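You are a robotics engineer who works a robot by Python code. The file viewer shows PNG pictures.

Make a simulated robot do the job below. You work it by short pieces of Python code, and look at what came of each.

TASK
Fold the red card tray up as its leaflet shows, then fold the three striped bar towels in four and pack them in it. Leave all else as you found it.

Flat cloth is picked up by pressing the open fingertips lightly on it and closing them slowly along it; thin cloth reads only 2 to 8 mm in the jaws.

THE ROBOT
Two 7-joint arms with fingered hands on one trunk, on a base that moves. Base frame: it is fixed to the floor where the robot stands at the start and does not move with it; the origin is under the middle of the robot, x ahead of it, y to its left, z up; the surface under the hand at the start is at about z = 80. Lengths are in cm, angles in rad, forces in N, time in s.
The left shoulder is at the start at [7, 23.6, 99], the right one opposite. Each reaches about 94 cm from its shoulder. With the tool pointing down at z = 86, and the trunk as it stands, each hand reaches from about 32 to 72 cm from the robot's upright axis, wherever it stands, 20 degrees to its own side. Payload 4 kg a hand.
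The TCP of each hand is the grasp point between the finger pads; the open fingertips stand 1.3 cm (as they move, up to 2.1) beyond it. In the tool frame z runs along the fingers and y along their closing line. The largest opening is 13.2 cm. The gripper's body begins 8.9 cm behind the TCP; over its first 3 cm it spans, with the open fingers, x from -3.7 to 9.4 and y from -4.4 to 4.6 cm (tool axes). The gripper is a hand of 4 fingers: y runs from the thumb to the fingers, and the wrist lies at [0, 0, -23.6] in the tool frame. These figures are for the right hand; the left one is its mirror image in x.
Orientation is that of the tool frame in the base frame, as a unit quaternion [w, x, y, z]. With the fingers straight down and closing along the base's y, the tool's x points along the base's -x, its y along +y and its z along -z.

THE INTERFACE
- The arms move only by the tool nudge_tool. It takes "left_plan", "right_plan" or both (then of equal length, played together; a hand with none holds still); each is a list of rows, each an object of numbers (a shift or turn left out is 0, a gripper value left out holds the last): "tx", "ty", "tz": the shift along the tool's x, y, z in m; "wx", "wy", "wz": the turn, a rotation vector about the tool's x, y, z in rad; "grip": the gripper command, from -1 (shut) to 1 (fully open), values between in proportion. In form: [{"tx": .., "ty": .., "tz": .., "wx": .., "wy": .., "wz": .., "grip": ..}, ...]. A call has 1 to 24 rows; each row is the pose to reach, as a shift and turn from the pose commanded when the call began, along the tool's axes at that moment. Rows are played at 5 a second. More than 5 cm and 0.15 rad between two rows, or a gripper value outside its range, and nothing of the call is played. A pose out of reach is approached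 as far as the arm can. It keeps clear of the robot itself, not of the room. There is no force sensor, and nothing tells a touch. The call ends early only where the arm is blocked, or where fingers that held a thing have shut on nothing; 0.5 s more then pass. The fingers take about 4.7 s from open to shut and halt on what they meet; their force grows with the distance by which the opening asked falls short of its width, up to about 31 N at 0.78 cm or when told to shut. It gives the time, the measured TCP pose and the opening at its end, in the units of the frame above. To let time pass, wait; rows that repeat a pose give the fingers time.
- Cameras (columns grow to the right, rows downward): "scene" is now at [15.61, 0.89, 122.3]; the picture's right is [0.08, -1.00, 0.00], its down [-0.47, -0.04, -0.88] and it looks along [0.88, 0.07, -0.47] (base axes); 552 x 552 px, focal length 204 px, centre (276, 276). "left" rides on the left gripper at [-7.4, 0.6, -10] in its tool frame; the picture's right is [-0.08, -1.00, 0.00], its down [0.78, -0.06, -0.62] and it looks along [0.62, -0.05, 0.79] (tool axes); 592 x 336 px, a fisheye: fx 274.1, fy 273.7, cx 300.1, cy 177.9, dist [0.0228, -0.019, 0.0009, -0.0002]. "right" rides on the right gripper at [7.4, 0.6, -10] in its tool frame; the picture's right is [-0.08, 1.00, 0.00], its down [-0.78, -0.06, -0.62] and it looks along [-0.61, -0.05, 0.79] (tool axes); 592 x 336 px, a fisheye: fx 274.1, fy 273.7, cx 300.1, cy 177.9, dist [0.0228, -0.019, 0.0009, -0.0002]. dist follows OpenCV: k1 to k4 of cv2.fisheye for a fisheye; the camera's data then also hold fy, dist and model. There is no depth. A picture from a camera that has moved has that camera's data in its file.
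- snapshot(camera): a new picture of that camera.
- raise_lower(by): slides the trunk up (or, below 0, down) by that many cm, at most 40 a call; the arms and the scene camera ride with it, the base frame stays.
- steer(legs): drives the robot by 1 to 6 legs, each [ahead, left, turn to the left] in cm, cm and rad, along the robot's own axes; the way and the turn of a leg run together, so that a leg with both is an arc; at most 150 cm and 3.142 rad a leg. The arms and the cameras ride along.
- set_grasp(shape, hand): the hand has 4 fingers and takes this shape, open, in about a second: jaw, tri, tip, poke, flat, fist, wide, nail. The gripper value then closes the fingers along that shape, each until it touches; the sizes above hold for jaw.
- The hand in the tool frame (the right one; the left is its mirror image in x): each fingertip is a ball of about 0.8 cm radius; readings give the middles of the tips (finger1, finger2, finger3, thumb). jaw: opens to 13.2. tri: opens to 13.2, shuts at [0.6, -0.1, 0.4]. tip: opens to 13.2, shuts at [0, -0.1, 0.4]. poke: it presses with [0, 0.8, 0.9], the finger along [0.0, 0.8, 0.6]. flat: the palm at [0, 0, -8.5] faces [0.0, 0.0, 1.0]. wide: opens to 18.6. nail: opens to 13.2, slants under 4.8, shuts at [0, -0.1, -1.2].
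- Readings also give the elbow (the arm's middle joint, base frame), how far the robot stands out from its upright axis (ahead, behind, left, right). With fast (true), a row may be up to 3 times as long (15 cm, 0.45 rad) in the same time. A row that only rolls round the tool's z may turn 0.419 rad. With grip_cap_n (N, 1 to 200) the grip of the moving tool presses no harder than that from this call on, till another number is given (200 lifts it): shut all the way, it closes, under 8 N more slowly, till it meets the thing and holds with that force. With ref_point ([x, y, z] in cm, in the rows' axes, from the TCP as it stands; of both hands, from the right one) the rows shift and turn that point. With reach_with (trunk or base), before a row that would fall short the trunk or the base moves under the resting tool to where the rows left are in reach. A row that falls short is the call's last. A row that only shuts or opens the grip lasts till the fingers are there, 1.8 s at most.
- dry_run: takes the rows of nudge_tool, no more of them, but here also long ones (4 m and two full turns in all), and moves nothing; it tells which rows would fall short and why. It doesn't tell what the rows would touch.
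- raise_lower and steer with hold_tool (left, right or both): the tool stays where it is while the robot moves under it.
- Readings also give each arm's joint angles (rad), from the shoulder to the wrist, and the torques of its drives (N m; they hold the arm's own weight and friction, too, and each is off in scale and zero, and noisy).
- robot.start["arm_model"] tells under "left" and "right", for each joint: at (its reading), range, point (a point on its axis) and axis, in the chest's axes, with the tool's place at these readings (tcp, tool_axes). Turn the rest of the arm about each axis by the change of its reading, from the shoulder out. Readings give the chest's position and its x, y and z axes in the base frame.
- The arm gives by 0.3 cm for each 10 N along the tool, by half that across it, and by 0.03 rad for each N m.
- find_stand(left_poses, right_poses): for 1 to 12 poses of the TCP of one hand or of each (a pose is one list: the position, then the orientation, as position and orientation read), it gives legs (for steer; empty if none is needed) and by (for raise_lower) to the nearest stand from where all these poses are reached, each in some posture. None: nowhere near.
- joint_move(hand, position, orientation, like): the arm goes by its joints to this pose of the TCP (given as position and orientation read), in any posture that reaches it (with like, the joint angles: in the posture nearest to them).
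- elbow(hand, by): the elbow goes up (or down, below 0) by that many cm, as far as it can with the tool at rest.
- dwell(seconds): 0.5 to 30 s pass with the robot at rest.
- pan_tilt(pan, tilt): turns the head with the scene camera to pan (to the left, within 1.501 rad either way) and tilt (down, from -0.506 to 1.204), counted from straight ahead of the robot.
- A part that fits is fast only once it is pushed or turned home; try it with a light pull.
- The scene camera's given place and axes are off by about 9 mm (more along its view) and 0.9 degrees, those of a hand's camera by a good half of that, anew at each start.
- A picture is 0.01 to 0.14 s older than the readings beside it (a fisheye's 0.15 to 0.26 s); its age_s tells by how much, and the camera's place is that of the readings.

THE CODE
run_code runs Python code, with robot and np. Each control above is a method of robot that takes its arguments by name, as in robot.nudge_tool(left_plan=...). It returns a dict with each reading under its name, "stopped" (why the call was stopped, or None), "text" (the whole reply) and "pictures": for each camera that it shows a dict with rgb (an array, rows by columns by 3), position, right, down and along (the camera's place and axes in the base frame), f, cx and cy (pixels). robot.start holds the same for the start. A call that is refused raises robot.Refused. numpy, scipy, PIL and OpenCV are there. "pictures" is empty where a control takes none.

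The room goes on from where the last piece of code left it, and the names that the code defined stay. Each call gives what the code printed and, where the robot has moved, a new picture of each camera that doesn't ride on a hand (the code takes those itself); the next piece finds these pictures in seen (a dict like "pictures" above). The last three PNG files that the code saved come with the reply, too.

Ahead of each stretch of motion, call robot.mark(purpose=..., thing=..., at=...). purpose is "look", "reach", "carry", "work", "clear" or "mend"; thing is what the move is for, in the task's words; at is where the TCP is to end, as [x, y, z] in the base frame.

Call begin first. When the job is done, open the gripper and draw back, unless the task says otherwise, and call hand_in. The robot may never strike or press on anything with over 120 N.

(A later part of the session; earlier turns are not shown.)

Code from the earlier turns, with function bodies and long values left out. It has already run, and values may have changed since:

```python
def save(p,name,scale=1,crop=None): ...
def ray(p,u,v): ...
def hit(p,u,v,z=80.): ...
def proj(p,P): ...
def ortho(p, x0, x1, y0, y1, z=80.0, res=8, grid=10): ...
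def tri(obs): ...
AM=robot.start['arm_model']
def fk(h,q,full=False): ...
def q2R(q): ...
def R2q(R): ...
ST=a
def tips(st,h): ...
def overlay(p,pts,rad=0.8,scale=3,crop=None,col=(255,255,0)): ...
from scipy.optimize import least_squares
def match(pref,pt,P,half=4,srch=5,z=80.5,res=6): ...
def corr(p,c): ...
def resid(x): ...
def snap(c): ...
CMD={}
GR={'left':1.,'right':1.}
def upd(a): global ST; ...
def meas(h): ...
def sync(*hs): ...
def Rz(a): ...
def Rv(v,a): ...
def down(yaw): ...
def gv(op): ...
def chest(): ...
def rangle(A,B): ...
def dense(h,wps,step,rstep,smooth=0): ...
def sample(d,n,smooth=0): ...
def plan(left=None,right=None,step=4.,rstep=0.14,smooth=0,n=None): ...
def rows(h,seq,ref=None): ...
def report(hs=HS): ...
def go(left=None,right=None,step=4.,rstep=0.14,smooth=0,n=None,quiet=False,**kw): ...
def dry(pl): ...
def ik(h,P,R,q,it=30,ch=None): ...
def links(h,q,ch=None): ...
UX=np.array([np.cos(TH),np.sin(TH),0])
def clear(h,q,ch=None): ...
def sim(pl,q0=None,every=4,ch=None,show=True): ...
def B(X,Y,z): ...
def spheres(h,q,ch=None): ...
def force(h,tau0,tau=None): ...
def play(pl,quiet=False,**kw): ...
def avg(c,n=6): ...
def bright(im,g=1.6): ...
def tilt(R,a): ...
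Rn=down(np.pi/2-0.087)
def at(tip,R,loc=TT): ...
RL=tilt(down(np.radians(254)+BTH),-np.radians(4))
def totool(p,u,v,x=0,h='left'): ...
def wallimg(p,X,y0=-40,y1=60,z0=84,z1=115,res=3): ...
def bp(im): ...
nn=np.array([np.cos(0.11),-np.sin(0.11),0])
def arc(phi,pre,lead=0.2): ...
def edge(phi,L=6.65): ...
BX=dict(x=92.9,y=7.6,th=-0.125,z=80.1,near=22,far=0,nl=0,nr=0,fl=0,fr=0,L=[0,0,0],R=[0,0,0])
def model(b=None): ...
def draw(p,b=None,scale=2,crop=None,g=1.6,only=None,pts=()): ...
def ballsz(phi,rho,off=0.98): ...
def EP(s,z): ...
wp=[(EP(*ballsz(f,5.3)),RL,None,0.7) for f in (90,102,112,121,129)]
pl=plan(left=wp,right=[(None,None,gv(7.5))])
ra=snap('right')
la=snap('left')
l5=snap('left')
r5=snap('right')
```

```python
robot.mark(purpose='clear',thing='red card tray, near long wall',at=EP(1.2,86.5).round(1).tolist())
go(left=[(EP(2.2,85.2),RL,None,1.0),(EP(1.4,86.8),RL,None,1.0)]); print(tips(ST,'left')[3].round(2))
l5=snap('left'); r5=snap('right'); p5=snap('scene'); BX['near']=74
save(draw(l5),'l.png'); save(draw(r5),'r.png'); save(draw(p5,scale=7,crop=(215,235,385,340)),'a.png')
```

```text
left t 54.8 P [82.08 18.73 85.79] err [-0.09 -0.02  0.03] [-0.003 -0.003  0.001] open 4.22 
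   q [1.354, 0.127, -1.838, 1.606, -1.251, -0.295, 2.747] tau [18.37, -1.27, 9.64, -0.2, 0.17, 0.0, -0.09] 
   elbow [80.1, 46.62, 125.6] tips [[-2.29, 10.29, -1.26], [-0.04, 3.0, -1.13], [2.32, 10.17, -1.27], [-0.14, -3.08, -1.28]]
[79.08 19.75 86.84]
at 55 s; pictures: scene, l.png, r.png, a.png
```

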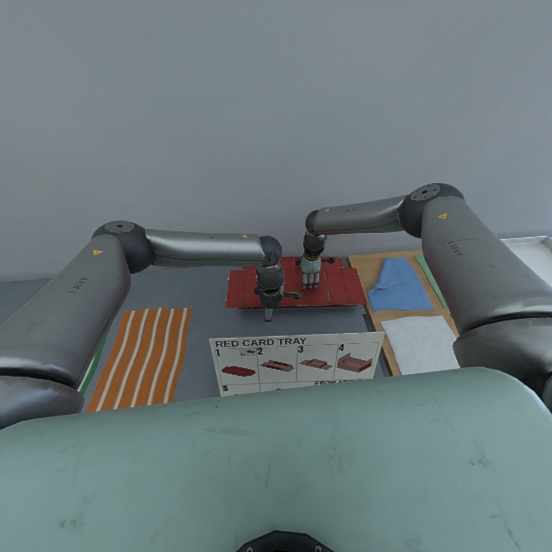

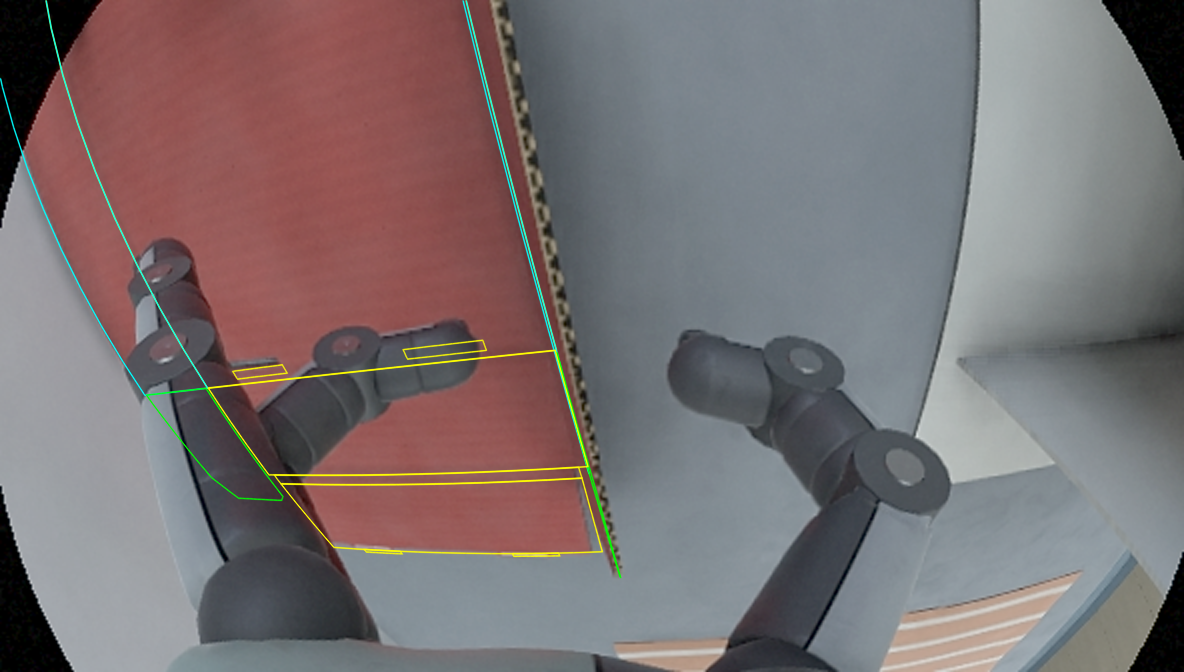

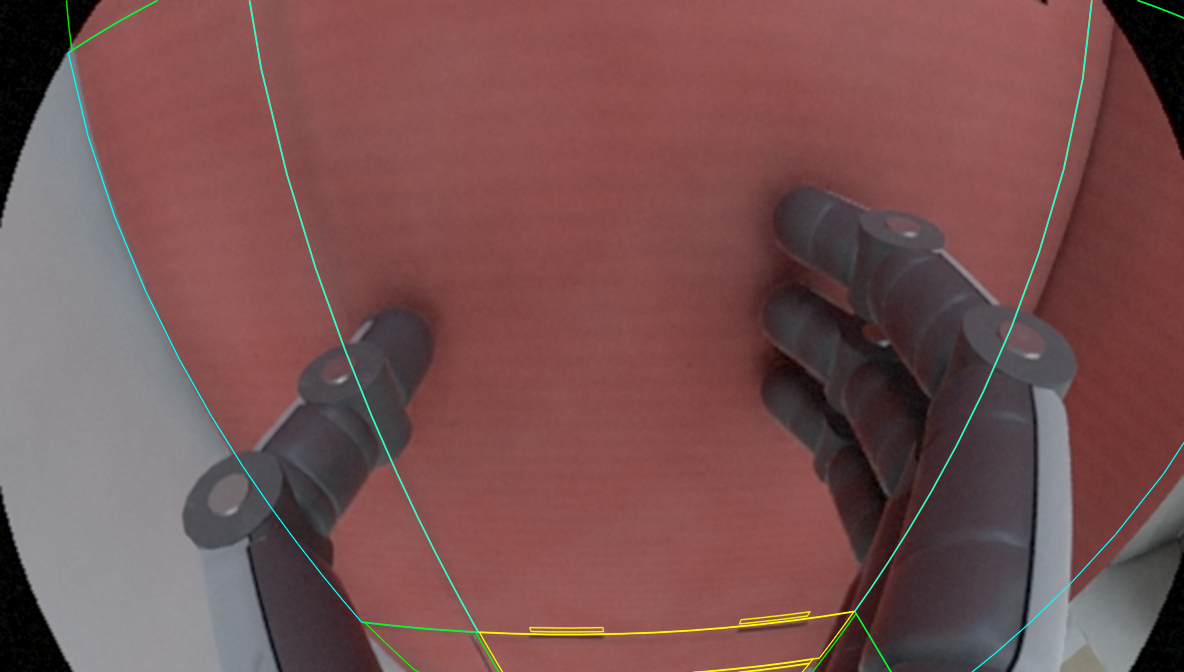

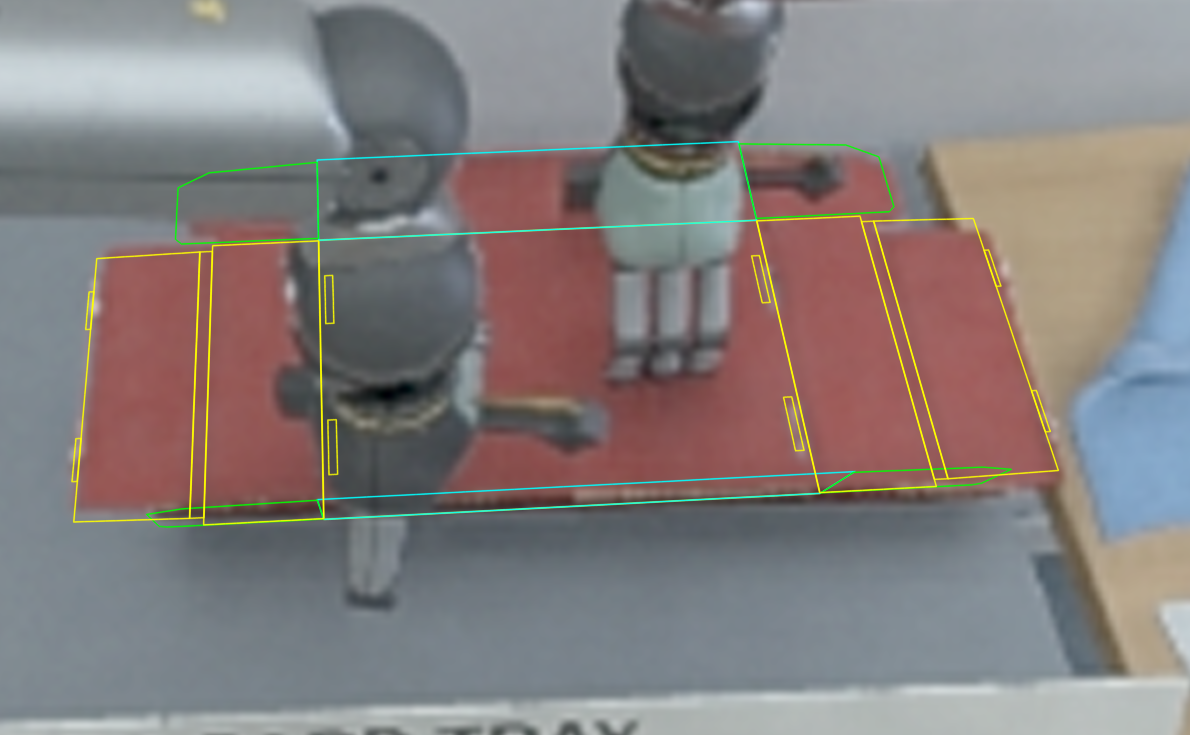

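```python
def getp(b,k):
    return b[k[0]][int(k[1])] if k[0] in 'LR' and len(k)==2 else b[k]
def setp(b,k,v):
    if k[0] in 'LR' and len(k)==2: b[k[0]]=list(b[k[0]]); b[k[0]][int(k[1])]=float(v)
    else: b[k]=float(v)
def fit(keys,pts=(),lines=(),b=None):
    """pts: (pic,poly,idx,u,v); lines: (pic,poly,i,j,u,v)"""
    b0=dict(b or BX)
    def res(x):
        bb=dict(b0)
        for k,v in zip(keys,x): setp(bb,k,v)
        m=model(bb); R=[]
        for p,k,i,u,v in pts: R+=list(proj(p,m[k][i])-[u,v])
        for p,k,i,j,u,v in lines:
            d=ray(p,u,v); n=np.cross(m[k][i]-p['position'],m[k][j]-p['position']); R.append(p['f']*d@n/np.linalg.norm(n))
        return np.array(R)
    s=least_squares(res,[getp(b0,k) for k in keys],loss='soft_l1',x_scale=[.02 if k=='th' else 1 if k in 'xyz' else 5 for k in keys])
    for k,v in zip(keys,s.x): setp(b0,k,round(v,3))
    print({k:getp(b0,k) for k in keys},'res',s.fun.round(1)); return b0
def S7(u,v,x0=215,y0=235,s=7): return (x0+u/s-.5,y0+v/s-.5)
def H2(u,v): return (u/2-.25,v/2-.25)
BX=fit(['x','y','th','near'],pts=[(p5,'R2',2,*S7(1063,482)),(p5,'R2',1,*S7(990,232)),(p5,'L2',1,*S7(108,247)),(l5,'L2',1,*H2(335,543)),(l5,'L2',2,*H2(590,553))],
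  lines=[(l5,'near',1,2,*H2(501,2)),(l5,'near',1,2,*H2(560,300)),(r5,'base',2,3,*H2(1112,50)),(r5,'base',2,3,*H2(1045,300))])
save(draw(l5),'l.png')
```

```text
{'x': 92.243, 'y': 7.574, 'th': -0.161, 'near': 73.048} res [ 0.   2.1 -0.4  1.  -0.5  0.9 -4.7 -0.2  2.8  0.2  0.  -0.   0.2 -2.3]
at 55 s; pictures: l.png
```

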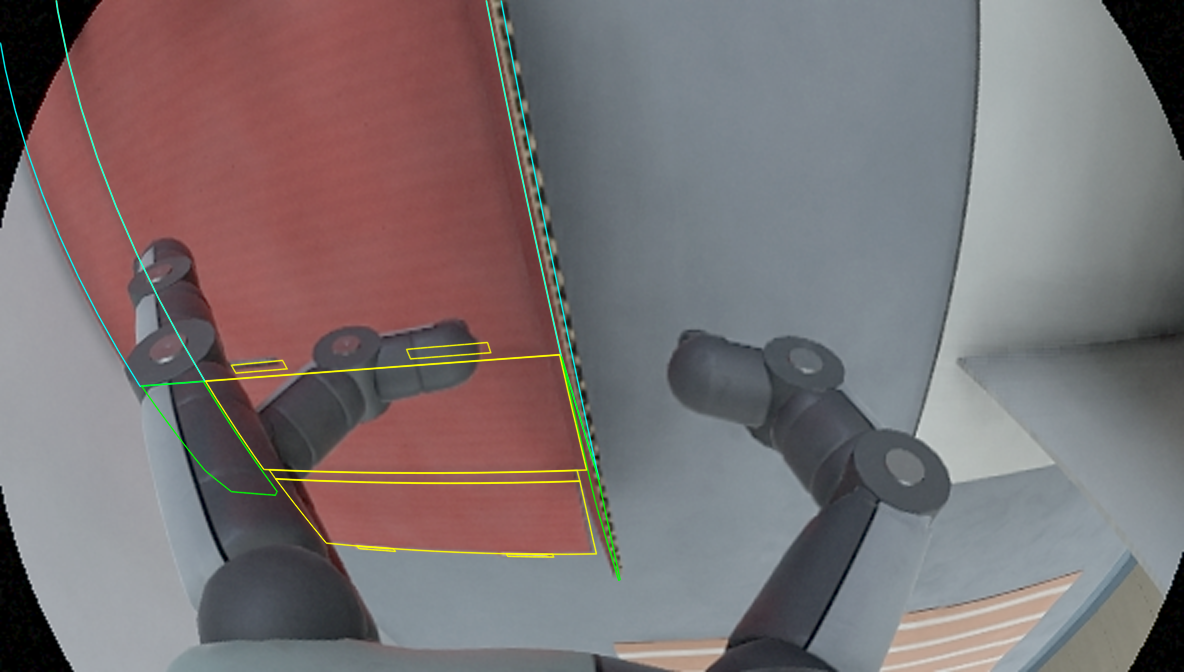

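```python
BX.update(x=92.4,y=7.5,th=-0.16,near=72)
def B(X,Y,z,b=None):
    b=b or BX; return np.array([b['x'],b['y'],0])+Rz(b['th'])@np.array([X,Y,0.])+[0,0,z]
Rg=down(np.pi/2+BX['th'])
GRs=dict(GR); GR['left']=1.
pl=plan(left=[([83,19,90],down(np.radians(215)),gv(10)),(B(-10.4,3,91),down(np.radians(115)),gv(6.5)),(B(-10.6,1,88.5),Rg,gv(6)),(B(-10.3,1,82.3),Rg,gv(5),2)],
        right=[(CMD['right'][0]+[0,0,4],Rn,None,1.2),([93,-6,91],Rn,None,1.5),([93,-12,93],Rn,None,1)],smooth=1)
q=sim(pl,every=5); dry(pl); GR.update(GRs)
```

```text
4 left [ 1.47  0.11 -1.86  1.59 -1.27 -0.12  2.25] e0.000 elbow [ 81.  46. 129.] clr [12.1 22.  16.6]
4 right [ 1.57  0.35 -2.21  1.28 -0.95  0.17 -0.58] e0.000 elbow [ 75. -11. 132.] clr [19.7  9.5 12.3]
9 left [ 1.54  0.02 -1.93  1.55 -1.21 -0.02  1.64] e0.000 elbow [ 81.  43. 132.] clr [ 9.7 22.4 17.5]
9 right [ 1.64  0.46 -2.21  1.38 -0.98  0.17 -0.61] e0.000 elbow [ 74. -15. 134.] clr [21.2 10.1 15.1]
14 left [ 1.62 -0.08 -2.02  1.5  -1.12  0.08  1.01] e0.000 elbow [ 80.  40. 134.] clr [10.1 22.7 17.9]
14 right [ 1.71  0.56 -2.23  1.46 -1.    0.18 -0.65] e0.000 elbow [ 72. -18. 136.] clr [22.5 10.7 17.7]
19 left [ 1.68 -0.19 -2.14  1.44 -1.    0.18  0.39] e0.000 elbow [ 79.  36. 136.] clr [13.7 22.7 17.3]
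19 right [ 1.75  0.62 -2.25  1.46 -1.01  0.2  -0.71] e0.000 elbow [ 71. -20. 137.] clr [23.1 10.7 19. ]
24 left [ 1.6  -0.3  -2.29  1.3  -0.87  0.2   0.01] e0.000 elbow [ 78.  33. 133.] clr [13.9 22.8 11.5]
24 right [ 1.78  0.66 -2.27  1.45 -1.02  0.23 -0.77] e0.000 elbow [ 70. -21. 138.] clr [23.5 10.4 20. ]
25 left [ 1.55 -0.32 -2.32  1.25 -0.85  0.2  -0.  ] e0.000 elbow [ 77.  32. 131.] clr [13.6 22.7  9.5]
25 right [ 1.78  0.67 -2.28  1.45 -1.02  0.23 -0.78] e0.000 elbow [ 70. -21. 138.] clr [23.6 10.4 20.2]
rows 26 min leaflet/wall/table {'left': [9.5, 21.9, 9.5], 'right': [18.5, 9.5, 9.4]} arm-arm 9.7 ikerr 0.000
every row is in reach
left fingertips at the last pose, as now bent (base frame): [[72.6, 14.0, 83.5], [79.4, 10.6, 83.4], [71.9, 9.4, 83.5], [85.4, 9.6, 83.6]]
right fingertips at the last pose, as now bent (base frame): [[88.2, -13.9, 92.6], [88.4, -11.6, 92.5], [88.4, -9.3, 92.5], [97.5, -12.5, 92.7]]
at 55 s; pictures: scene
```

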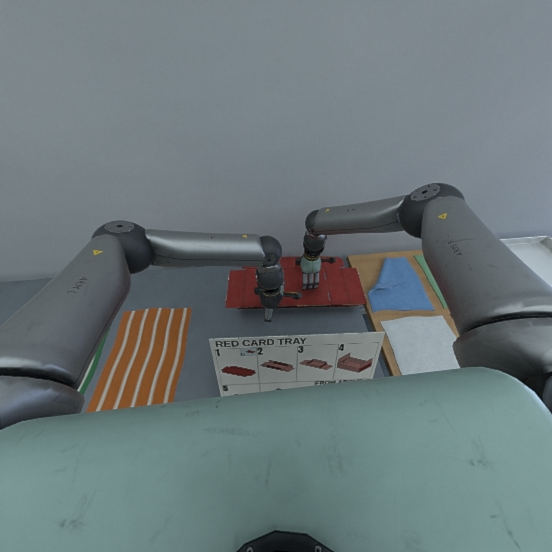

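```python
robot.mark(purpose='reach',thing='red card tray, near long wall',at=B(-10.3,1,82.3).round(1).tolist())
upd(robot.set_grasp(shape='jaw',hand='left')); GR['left']=1.
play(pl)
l5=snap('left'); r5=snap('right'); p5=snap('scene')
save(draw(l5),'l.png'); save(draw(r5),'r.png'); save(draw(p5,scale=7,crop=(215,235,385,340)),'a.png')
```

```text
left t 62.5 P [82.31 10.05 82.27] err [-0.08 -0.08 -0.03] [ 0.006  0.002 -0.001] open 4.87 
   q [1.442, -0.246, -2.129, 1.208, -1.037, 0.058, -0.145] tau [18.79, -0.89, 7.83, -1.55, 0.14, -0.03, -0.02] 
   elbow [77.81, 34.3, 128.08] tips [[-2.37, 3.36, 0.47], [0.02, 3.28, 0.54], [2.33, 3.2, 0.46], [0.05, -3.32, 0.42]]
right t 62.5 P [ 92.86 -12.11  93.13] err [-0.14 -0.11  0.13] [-0.003 -0.003  0.001] open 7.57 
   q [1.761, 0.705, -2.213, 1.468, -1.065, 0.187, -0.798] tau [21.02, -0.89, 9.29, -1.16, 0.09, 0.04, 0.0] 
   elbow [68.69, -21.8, 137.39] tips [[2.29, 4.52, 0.49], [0.04, 4.62, 0.47], [-2.32, 4.59, 0.51], [-0.03, -4.65, 0.39]]
at 62 s; pictures: scene, l.png, r.png, a.png
```

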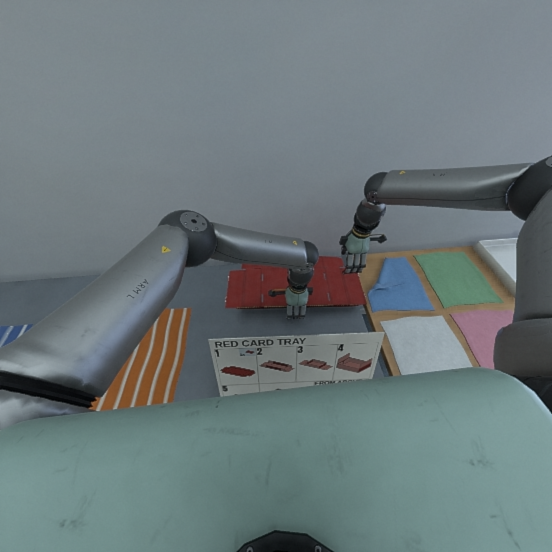

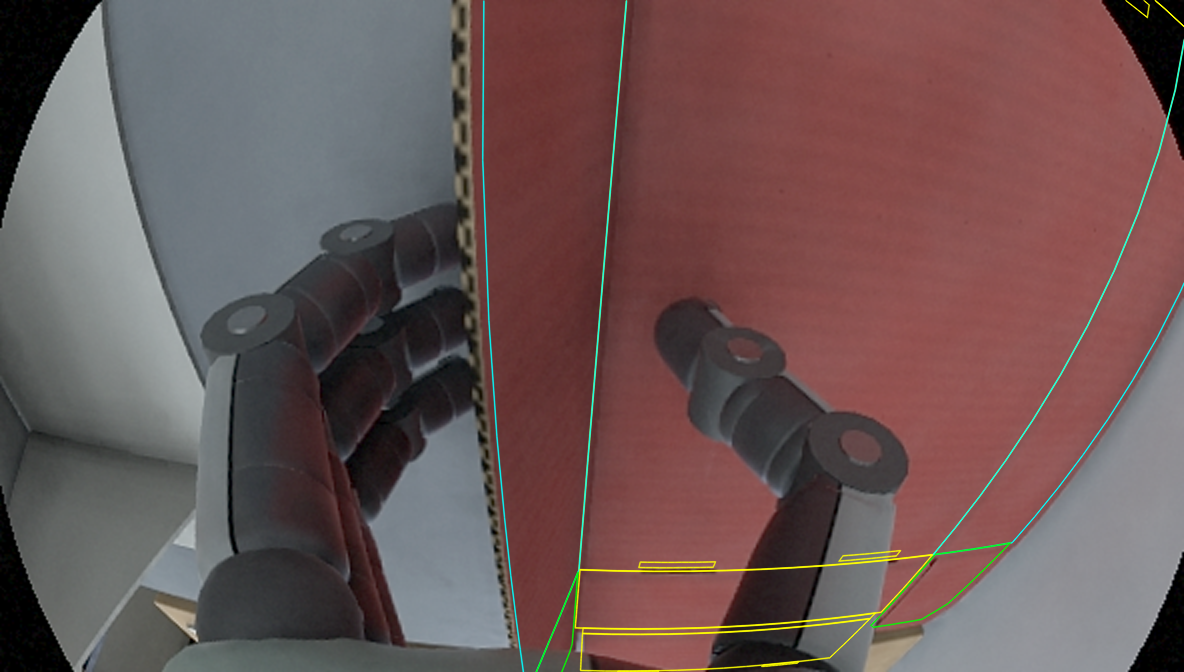

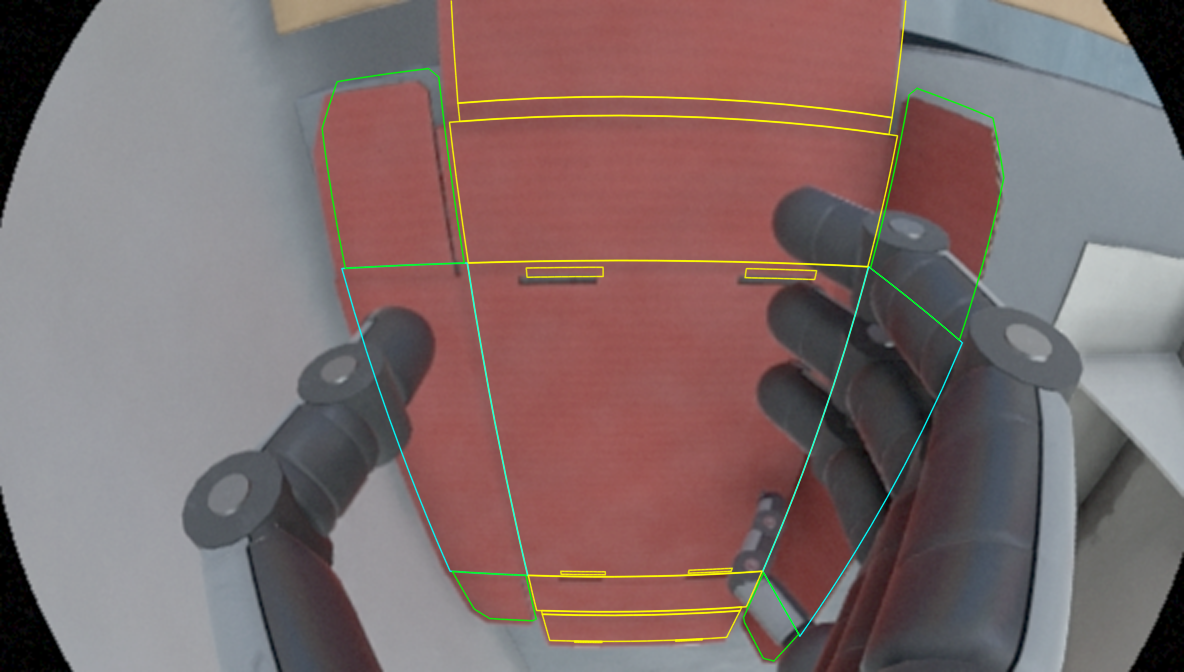

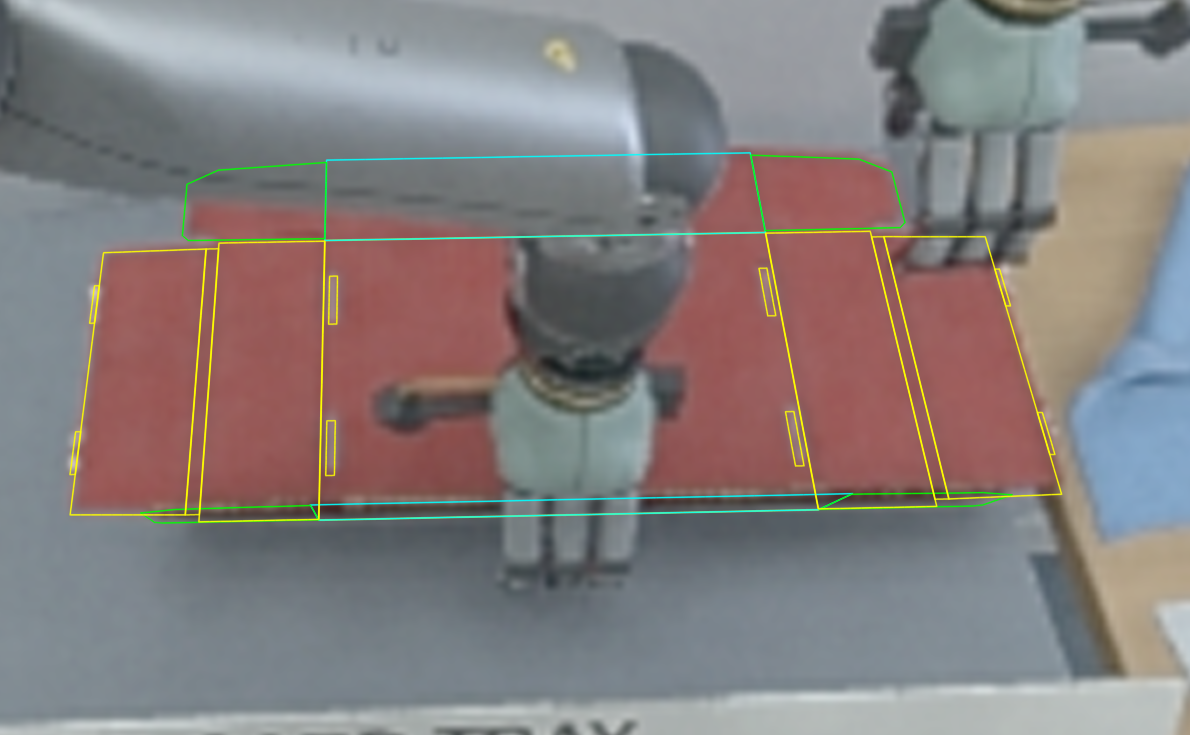

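```python
robot.mark(purpose='reach',thing='red card tray, near long wall',at=B(-10.3,1,82.3).round(1).tolist())
go(left=[(None,None,gv(0.1))],n=10,grip_cap_n=10)
BT=dict(BX); BT.update(x=86.2,y=12.4,th=-0.078)
BM=dict(BX); BM.update(x=91.2,y=11,th=-0.125)
robot.mark(purpose='carry',thing='red card tray',at=B(-10.3,1,82.3,BT).round(1).tolist())
pl=plan(left=[(B(-10.3,1,82.35,BM),down(np.pi/2+BM['th'])),(B(-10.3,1,82.35,BT),down(np.pi/2+BT['th']))],step=1.3,smooth=1); sim(pl,show=False)
play(pl); BX.update(BT)
l5=snap('left'); r5=snap('right'); p5=snap('scene')
save(draw(l5),'l.png'); save(draw(r5),'r.png'); save(draw(p5,scale=7,crop=(205,235,385,350)),'a.png')
```

```text
left t 68.6 P [82.31 10.05 82.29] err [-0.08 -0.08 -0.01] [0.004 0.001 0.001] open 0.0 
   q [1.443, -0.246, -2.129, 1.208, -1.037, 0.059, -0.145] tau [18.66, -0.97, 7.16, -1.91, 0.02, -0.17, -0.07] 
   elbow [77.81, 34.3, 128.08] tips [[-2.27, 0.73, 0.67], [0.02, 0.74, 0.59], [2.29, 0.78, 0.59], [0.03, -1.07, 0.43]]
rows 7 min leaflet/wall/table {'left': [7.3, 23.2, 9.5]} arm-arm 16.2 ikerr 0.000
left t 70.5 P [76.   14.07 82.36] err [-0.01 -0.13  0.01] [-0.003 -0.003 -0.003] open 0.0 
   q [1.433, -0.112, -2.086, 1.548, -1.065, -0.134, 0.091] tau [16.91, -1.34, 8.8, -0.79, -0.03, 0.11, -0.09] 
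   elbow [79.29, 38.7, 127.69] tips [[-2.27, 0.79, 0.46], [0.06, 0.84, 0.46], [2.28, 0.68, 0.63], [-0.05, -0.82, 0.23]]
at 70 s; pictures: scene, l.png, r.png, a.png
```

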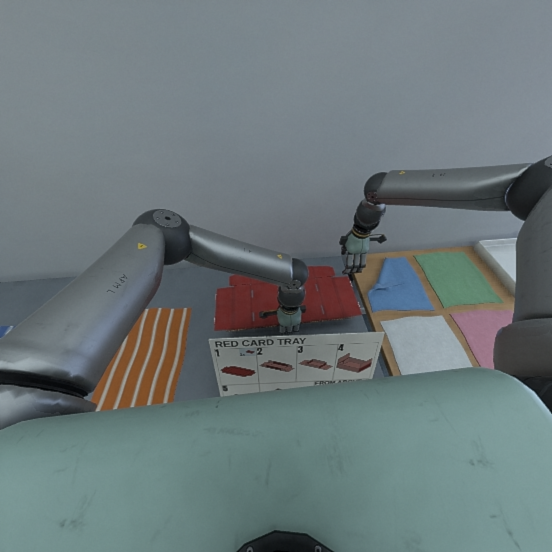

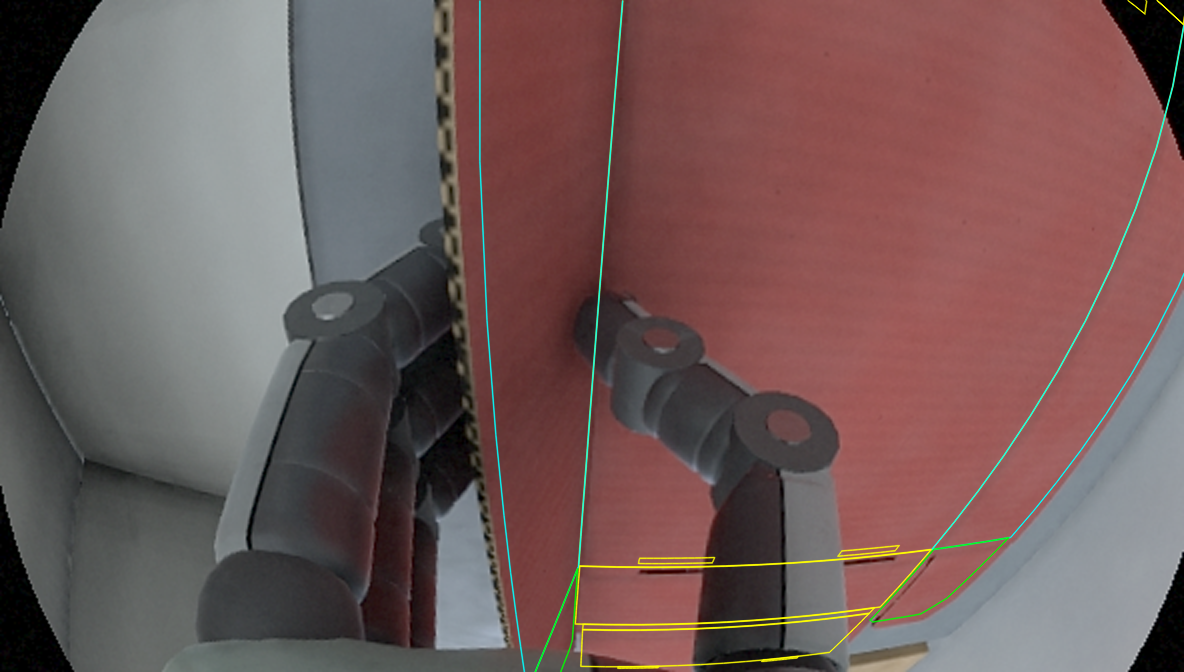

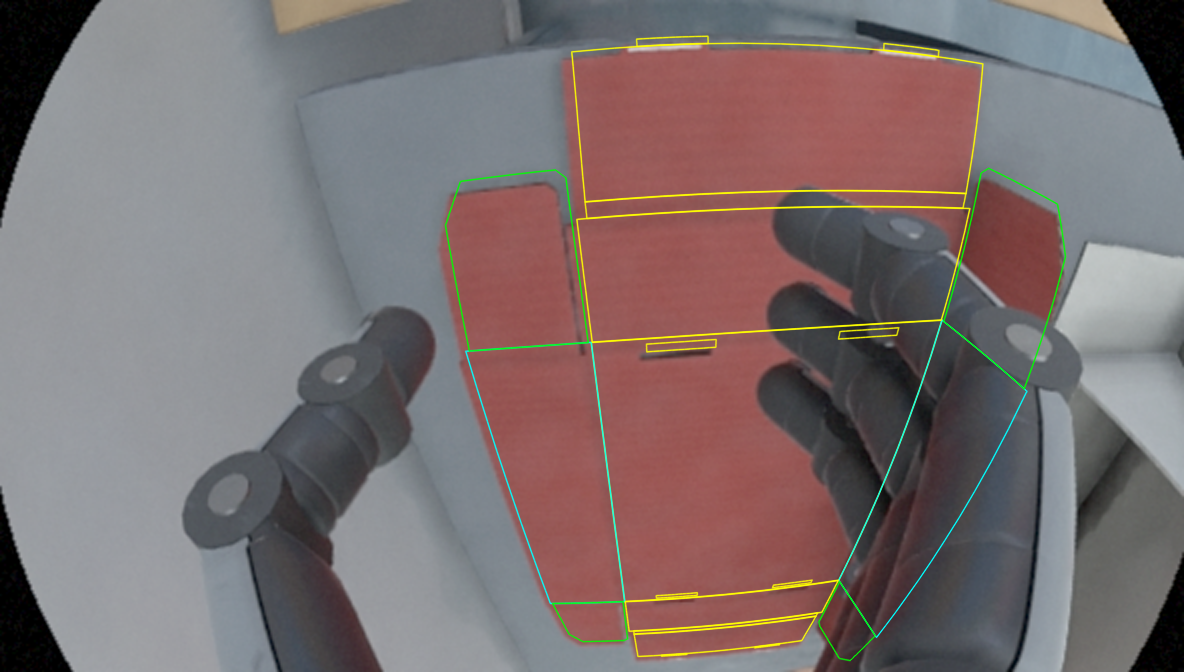

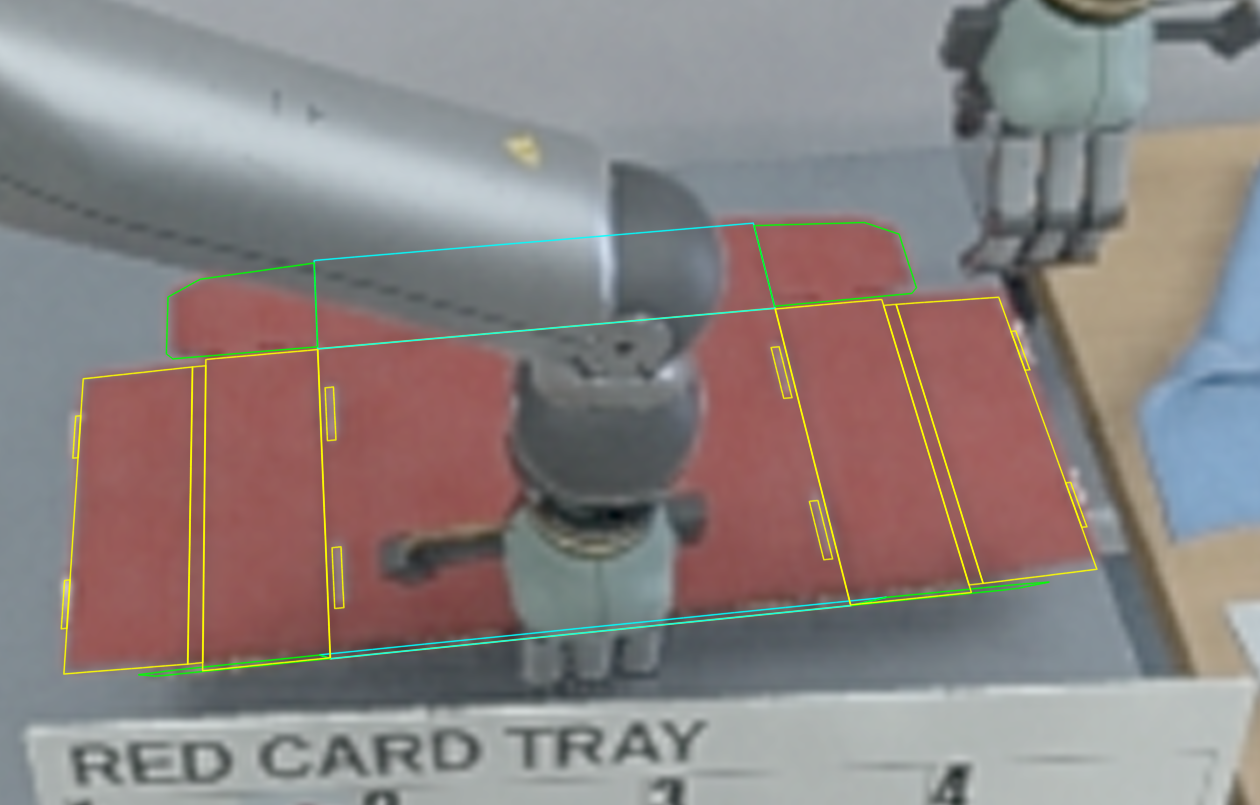

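```python
BX.update(x=86.4,y=12.5,th=-0.075,near=66)
Rg=down(np.pi/2-0.078)
RR=tilt(down(np.radians(118)+BX['th']),-np.radians(4))
GRs=dict(GR); GR['right']=1.
pl=plan(left=[(B(-6.65,1,81.9),Rg,gv(8)),(B(-6.65,1,81.1),Rg,None,0.3)],
        right=[(at(B(16,-6,88),RR),RR,gv(4.6)),(at(B(18.0,-1.5,82.6),RR),RR,gv(4.4),2)],smooth=1)
q=sim(pl,every=4); dry(pl); GR.update(GRs)
sv=dict(CMD); CMD['left']=pl['left'][-1][:2]; CMD['right']=pl['right'][-1][:2]
pl2=plan(right=[(at(B(17.5,-1.5,81),RR),RR),(at(B(14,-3,84),RR),RR),(at(B(8.5,-4,85.3),RR),RR)],step=2)
sim(pl2,q0=q,every=3); CMD.update(sv)
```

```text
3 left [ 1.43 -0.11 -2.09  1.51 -1.06 -0.11  0.06] e0.000 elbow [ 79.  38. 128.] clr [ 8.2 26.1  9.4]
3 right [ 1.71  0.56 -2.22  1.36 -1.04  0.23 -0.87] e0.000 elbow [ 72. -18. 136.] clr [22.5  8.9 18.6]
7 left [ 1.43 -0.11 -2.09  1.48 -1.05 -0.09  0.03] e0.000 elbow [ 79.  38. 128.] clr [ 9.2 26.1  9.3]
7 right [ 1.66  0.42 -2.23  1.26 -1.03  0.28 -0.95] e0.000 elbow [ 74. -14. 135.] clr [21.5  7.3 17.1]
11 left [ 1.43 -0.11 -2.1   1.44 -1.05 -0.07  0.01] e0.000 elbow [ 79.  38. 128.] clr [10.1 25.7  9.2]
11 right [ 1.62  0.28 -2.25  1.12 -1.02  0.34 -1.05] e0.000 elbow [ 76.  -9. 134.] clr [20.6  5.7 15.5]
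15 left [ 1.43 -0.12 -2.1   1.41 -1.04 -0.06 -0.02] e0.000 elbow [ 79.  38. 128.] clr [10.9 24.9  9. ]
15 right [ 1.54  0.1  -2.31  0.9  -1.    0.43 -1.14] e0.000 elbow [ 77.  -3. 131.] clr [19.1  3.8 13.1]
18 left [ 1.42 -0.12 -2.11  1.39 -1.03 -0.06 -0.03] e0.000 elbow [ 79.  38. 127.] clr [10.8 24.9  8.3]
18 right [ 1.37 -0.13 -2.48  0.48 -0.95  0.64 -1.17] e0.000 elbow [ 76.   5. 125.] clr [14.5  2.2  8.8]
rows 19 min leaflet/wall/table {'left': [7.5, 24.9, 8.3], 'right': [14.5, 2.2, 8.8]} arm-arm 0.1 ikerr 0.000
every row is in reach
left fingertips at the last pose, as now bent (base frame): [[79.2, 16.3, 80.6], [79.0, 14.0, 80.6], [78.9, 11.7, 80.5], [80.7, 13.9, 80.8]]
right fingertips at the last pose, as now bent (base frame): [[98.0, 4.4, 81.5], [97.0, 6.5, 81.5], [96.0, 8.6, 81.5], [105.5, 10.2, 81.0]]
2 right [ 1.43  0.06 -2.2   0.82 -1.05  0.33 -1.19] e0.000 elbow [ 77.  -2. 127.] clr [16.6  5.3  9.4]
5 right [ 1.5   0.24 -2.12  1.2  -1.07  0.16 -1.06] e0.000 elbow [ 76.  -8. 130.] clr [18.4 10.  11.1]
6 right [ 1.51  0.29 -2.11  1.3  -1.08  0.12 -1.02] e0.000 elbow [ 76.  -9. 130.] clr [18.7 11.7 11.5]
rows 7 min leaflet/wall/table {'right': [13.7, 2.8, 7.2]} arm-arm -0.8 ikerr 0.000
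at 70 s; pictures: scene
```

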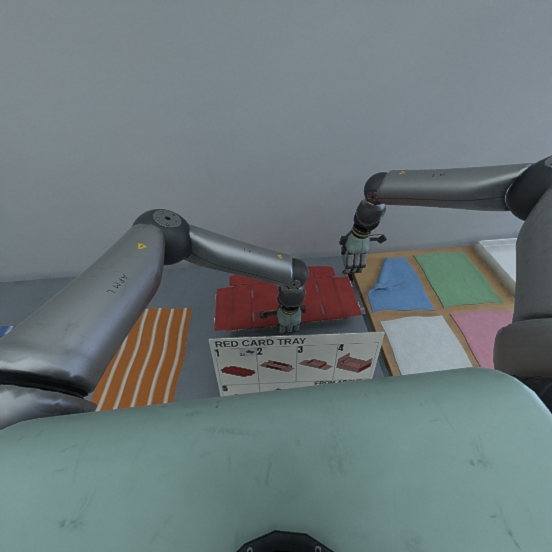

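```python
def swivel(h,P,R,q,ch=None,n=14,ds=0.12):
    out=[]; q0,e=ik(h,P,R,q,ch=ch,it=100)
    for sg in (1,-1):
        q=q0.copy(); prev=None
        for i in range(n):
            p,T,pts,axs=fk(h,q,True); J=np.r_[np.cross(axs,p-pts).T/30,axs.T]; v=np.linalg.svd(J)[2][-1]
            if prev is None: v=v*np.sign(v[2])*sg
            elif v@prev<0: v=-v
            prev=v; rg=np.array(AM[h]['range']); qn=q+v*ds
            if (qn<rg[:,0]).any() or (qn>rg[:,1]).any(): break
            q,e=ik(h,P,R,qn,ch=ch)
            if e<1e-3: out.append((sg*(i+1),q.copy()))
    return [q for k,q in sorted(out+[(0,q0)],key=lambda x:x[0])]
def aa(ql,qr,ch=None):
    A,Bq=spheres('left',ql,ch),spheres('right',qr,ch)
    return (np.linalg.norm(A[:,None,:3]-Bq[None,:,:3],axis=2)-A[:,3:4]-Bq[None,:,3]).min()
c,A=chest()
for dx,dz in ((0,0),(0,-8),(0,-12),(3,-8)):
  ch=(c+UX*dx+[0,0,dz],A)
  ql,e=ik('left',B(-6.65,1,81.1),Rg,ST['left_joint angles'],ch=ch,it=100)
  for Y in (-1.5,-4):
    out=[]
    for X,z,dy in ((18,81,0),(8.5,85.3,-2)):
        qr,e=ik('right',at(B(X,Y+dy,z),RR),RR,ST['right_joint angles'],ch=ch,it=100)
        out.append((links('right',qr,ch)[0][3].round(0).tolist(),round(qr[3],2),round(aa(ql,qr,ch),1),np.round(clear('right',qr,ch),1).tolist()))
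    print(dx,dz,Y,'left elbow',links('left',ql,ch)[0][3].round(0),round(clear('left',ql,ch)[0],1),out)
```

```text
0 0 -1.5 left elbow [ 79.  38. 127.] 10.8 [([75.0, 6.0, 122.0], np.float64(0.36), np.float64(-2.2), [12.4, 2.2, 7.2]), ([76.0, -8.0, 132.0], np.float64(1.32), np.float64(3.4), [19.6, 11.7, 11.5])]
0 0 -4 left elbow [ 79.  38. 127.] 10.8 [([76.0, 4.0, 123.0], np.float64(0.45), np.float64(0.3), [13.6, 2.2, 7.2]), ([76.0, -10.0, 132.0], np.float64(1.34), np.float64(4.6), [19.7, 11.7, 11.5])]
0 -8 -1.5 left elbow [ 80.  40. 124.] 10.8 [([77.0, 1.0, 123.0], np.float64(0.75), np.float64(1.6), [11.0, 2.2, 7.2]), ([76.0, -10.0, 129.0], np.float64(1.46), np.float64(3.4), [14.6, 11.7, 11.5])]
0 -8 -4 left elbow [ 80.  40. 124.] 10.8 [([77.0, -1.0, 123.0], np.float64(0.8), np.float64(3.5), [11.3, 2.2, 7.2]), ([75.0, -12.0, 129.0], np.float64(1.48), np.float64(4.6), [14.8, 11.7, 11.5])]
0 -12 -1.5 left elbow [ 80.  40. 123.] 10.8 [([78.0, -0.0, 122.0], np.float64(0.85), np.float64(2.3), [8.8, 2.2, 7.2]), ([75.0, -11.0, 127.0], np.float64(1.51), np.float64(3.3), [11.8, 11.7, 11.5])]
0 -12 -4 left elbow [ 80.  40. 123.] 10.8 [([77.0, -2.0, 122.0], np.float64(0.89), np.float64(4.1), [9.0, 2.2, 7.2]), ([75.0, -12.0, 128.0], np.float64(1.53), np.float64(4.6), [11.9, 11.7, 11.5])]
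3 -8 -1.5 left elbow [ 83.  39. 124.] 10.8 [([80.0, -3.0, 124.0], np.float64(1.0), np.float64(4.7), [12.2, 2.2, 7.2]), ([78.0, -12.0, 129.0], np.float64(1.59), np.float64(3.7), [14.3, 11.7, 11.5])]
3 -8 -4 left elbow [ 83.  39. 124.] 10.8 [([80.0, -5.0, 125.0], np.float64(1.03), np.float64(6.2), [12.4, 2.2, 7.2]), ([77.0, -13.0, 129.0], np.float64(1.62), np.float64(4.8), [14.5, 11.7, 11.5])]
at 70 s; pictures: none, as the robot has not moved
```

```python
YL=-4.0
tg=at(B(18.0,YL,82.4),RR)
robot.mark(purpose='reach',thing='red card tray, far long wall',at=tg.round(1).tolist())
a=upd(robot.raise_lower(by=-8,hold_tool='both')); print(a['stopped'],a['chest position']); report()
upd(robot.set_grasp(shape='nail',hand='right')); GR['right']=1.
sync()
pl=plan(left=[(B(-6.65,1,81.9),Rg,gv(8)),(B(-6.65,1,81.05),Rg,None,0.3)],
        right=[(at(B(15.5,-8,88),RR),RR,gv(4.6)),(tg,RR,gv(4.4),2)],smooth=1)
q=sim(pl,show=False)
play(pl,grip_cap_n=200)
l5=snap('left'); r5=snap('right'); p5=snap('scene')
save(draw(l5),'l.png'); save(draw(r5),'r.png'); save(bright(ortho(r5,88,112,-10,25,z=80.3,res=26,grid=5),1.4),'a.png')
```

```text
None [37.84, 24.72, 126.1]
left t 72.3 P [75.97 14.09 82.41] err [-0.04 -0.11  0.06] [-0.003 -0.003 -0.003] open 0.0 
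   q [1.581, -0.072, -1.977, 1.703, -1.161, -0.049, 0.19] tau [17.0, -0.19, 9.31, -1.11, 0.1, 0.03, -0.13] 
   elbow [80.19, 39.81, 125.28] tips [[-2.27, 0.79, 0.46], [0.06, 0.84, 0.46], [2.28, 0.68, 0.63], [0.01, -0.87, 0.35]]
right t 72.3 P [ 92.83 -12.08  93.14] err [-0.17 -0.08  0.14] [-0.003 -0.003  0.001] open 7.57 
   q [1.913, 0.735, -2.185, 1.532, -1.197, 0.258, -0.792] tau [20.77, -2.11, 9.67, -1.67, 0.1, -0.11, 0.04] 
   elbow [67.2, -22.5, 133.6] tips [[2.29, 4.52, 0.49], [0.04, 4.62, 0.47], [-2.32, 4.59, 0.51], [-0.03, -4.65, 0.39]]
rows 19 min leaflet/wall/table {'left': [7.4, 25.3, 8.3], 'right': [11.9, 2.2, 8.6]} arm-arm 4.2 ikerr 0.000
left t 77.7 P [79.83 14.05 81.3 ] err [-0.01  0.05  0.25] [ 0.006 -0.003  0.003] open 8.04 
   q [1.573, -0.077, -2.002, 1.567, -1.143, -0.003, 0.079] tau [16.16, 0.26, 7.68, -1.46, 0.56, -0.14, -0.09] 
   elbow [80.11, 39.7, 124.72] tips [[-2.29, 4.77, 0.48], [0.01, 4.82, 0.64], [2.32, 4.81, 0.54], [0.0, -5.33, 0.28]]
right t 77.7 P [101.16   5.98  81.48] err [0.02 0.09 0.05] [0.001 0.001 0.001] open 4.24 
   q [1.564, 0.075, -2.217, 0.824, -1.131, 0.438, -1.232] tau [26.52, 1.37, 6.82, -2.19, -0.07, -0.11, 0.09] 
   elbow [77.21, -1.89, 123.82] tips [[2.3, 9.88, -0.79], [0.05, 3.05, -1.05], [-2.29, 9.9, -0.9], [-0.01, -3.23, -1.27]]
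at 78 s; pictures: scene, l.png, r.png, a.png
```

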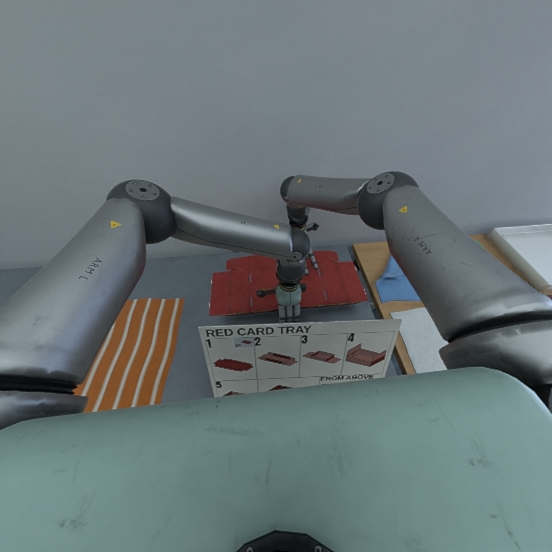

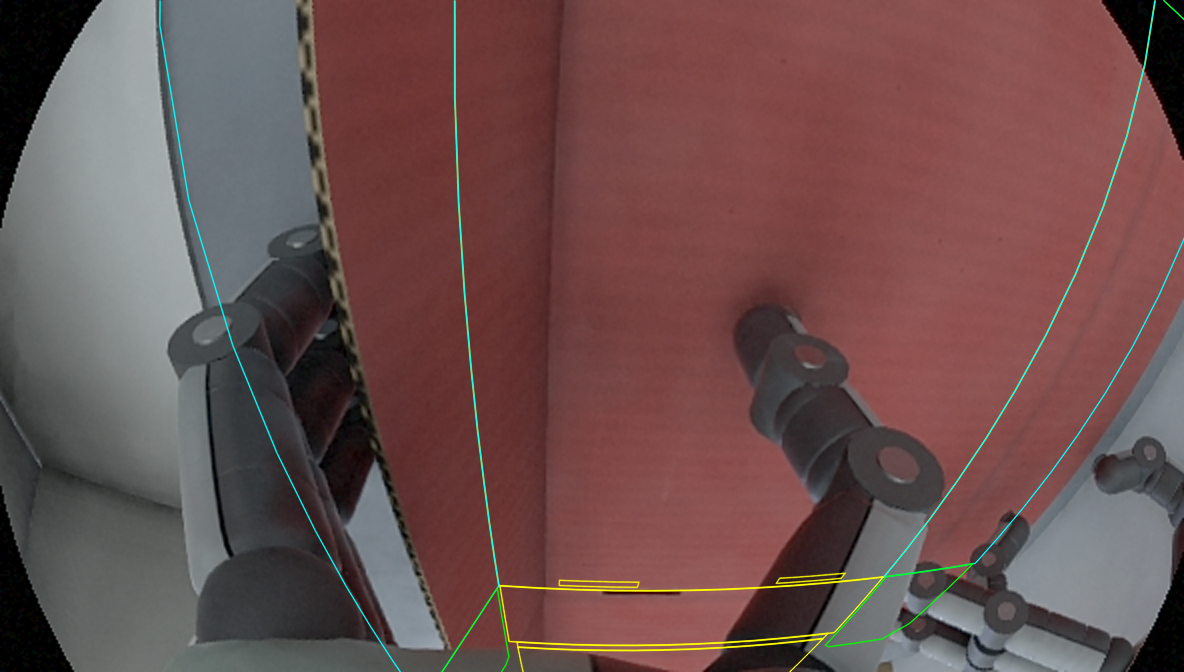

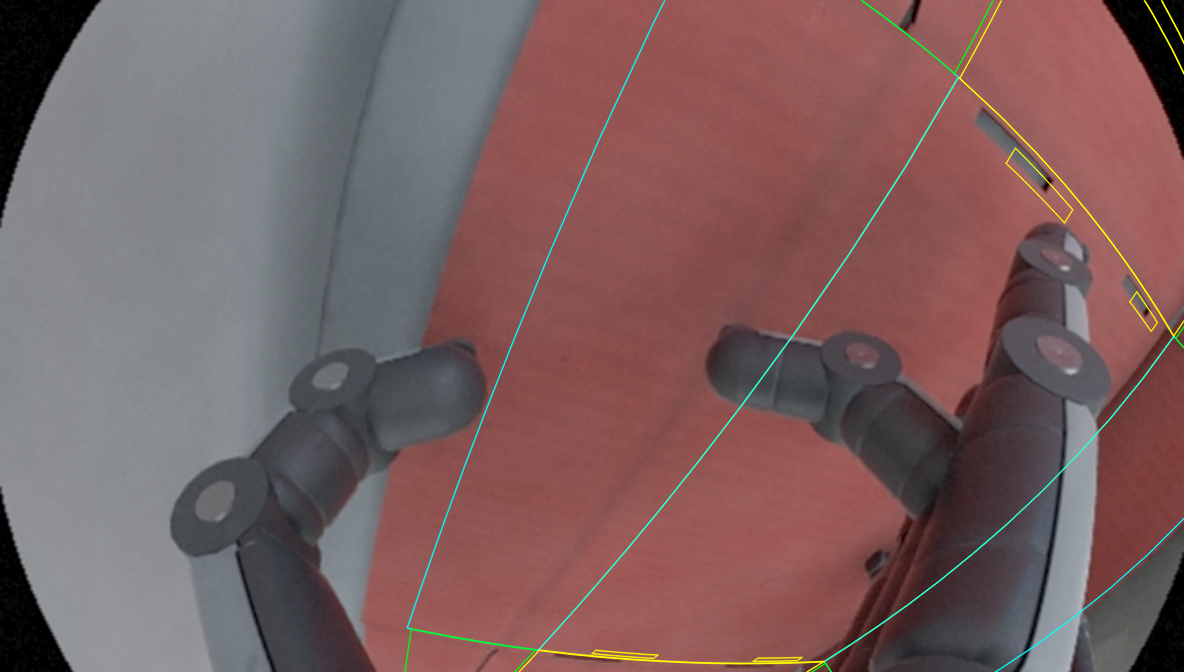

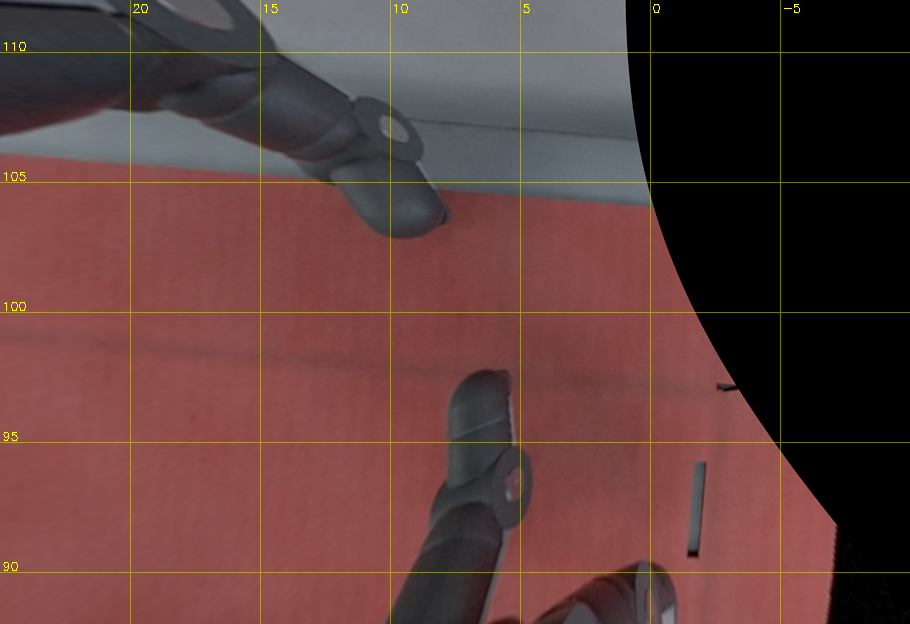

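```python
def wait(n=2): pass
PL0=CMD['left'][0].copy()
robot.mark(purpose='mend',thing='red card tray',at=(PL0-UX*3.4).round(1).tolist())
go(left=[(PL0-UX*3.4,Rg,None,0.7)])
r5=snap('right'); l5=snap('left'); save(draw(l5),'l.png'); save(bright(ortho(r5,88,112,-10,25,z=80.3,res=26,grid=5),1.4),'a.png')
```

```text
left t 79.2 P [76.7  14.27 81.34] err [0.25 0.01 0.29] [ 0.001 -0.013  0.004] open 7.94 
   q [1.562, -0.073, -1.986, 1.672, -1.162, -0.066, 0.175] tau [13.65, -0.74, 7.01, 0.37, 0.29, 1.14, -0.04] 
   elbow [80.12, 39.79, 124.3] tips [[-2.29, 4.77, 0.48], [-0.07, 4.81, 0.46], [2.32, 4.83, 0.5], [-0.05, -5.0, 0.29]]
at 79 s; pictures: scene, l.png, a.png
```

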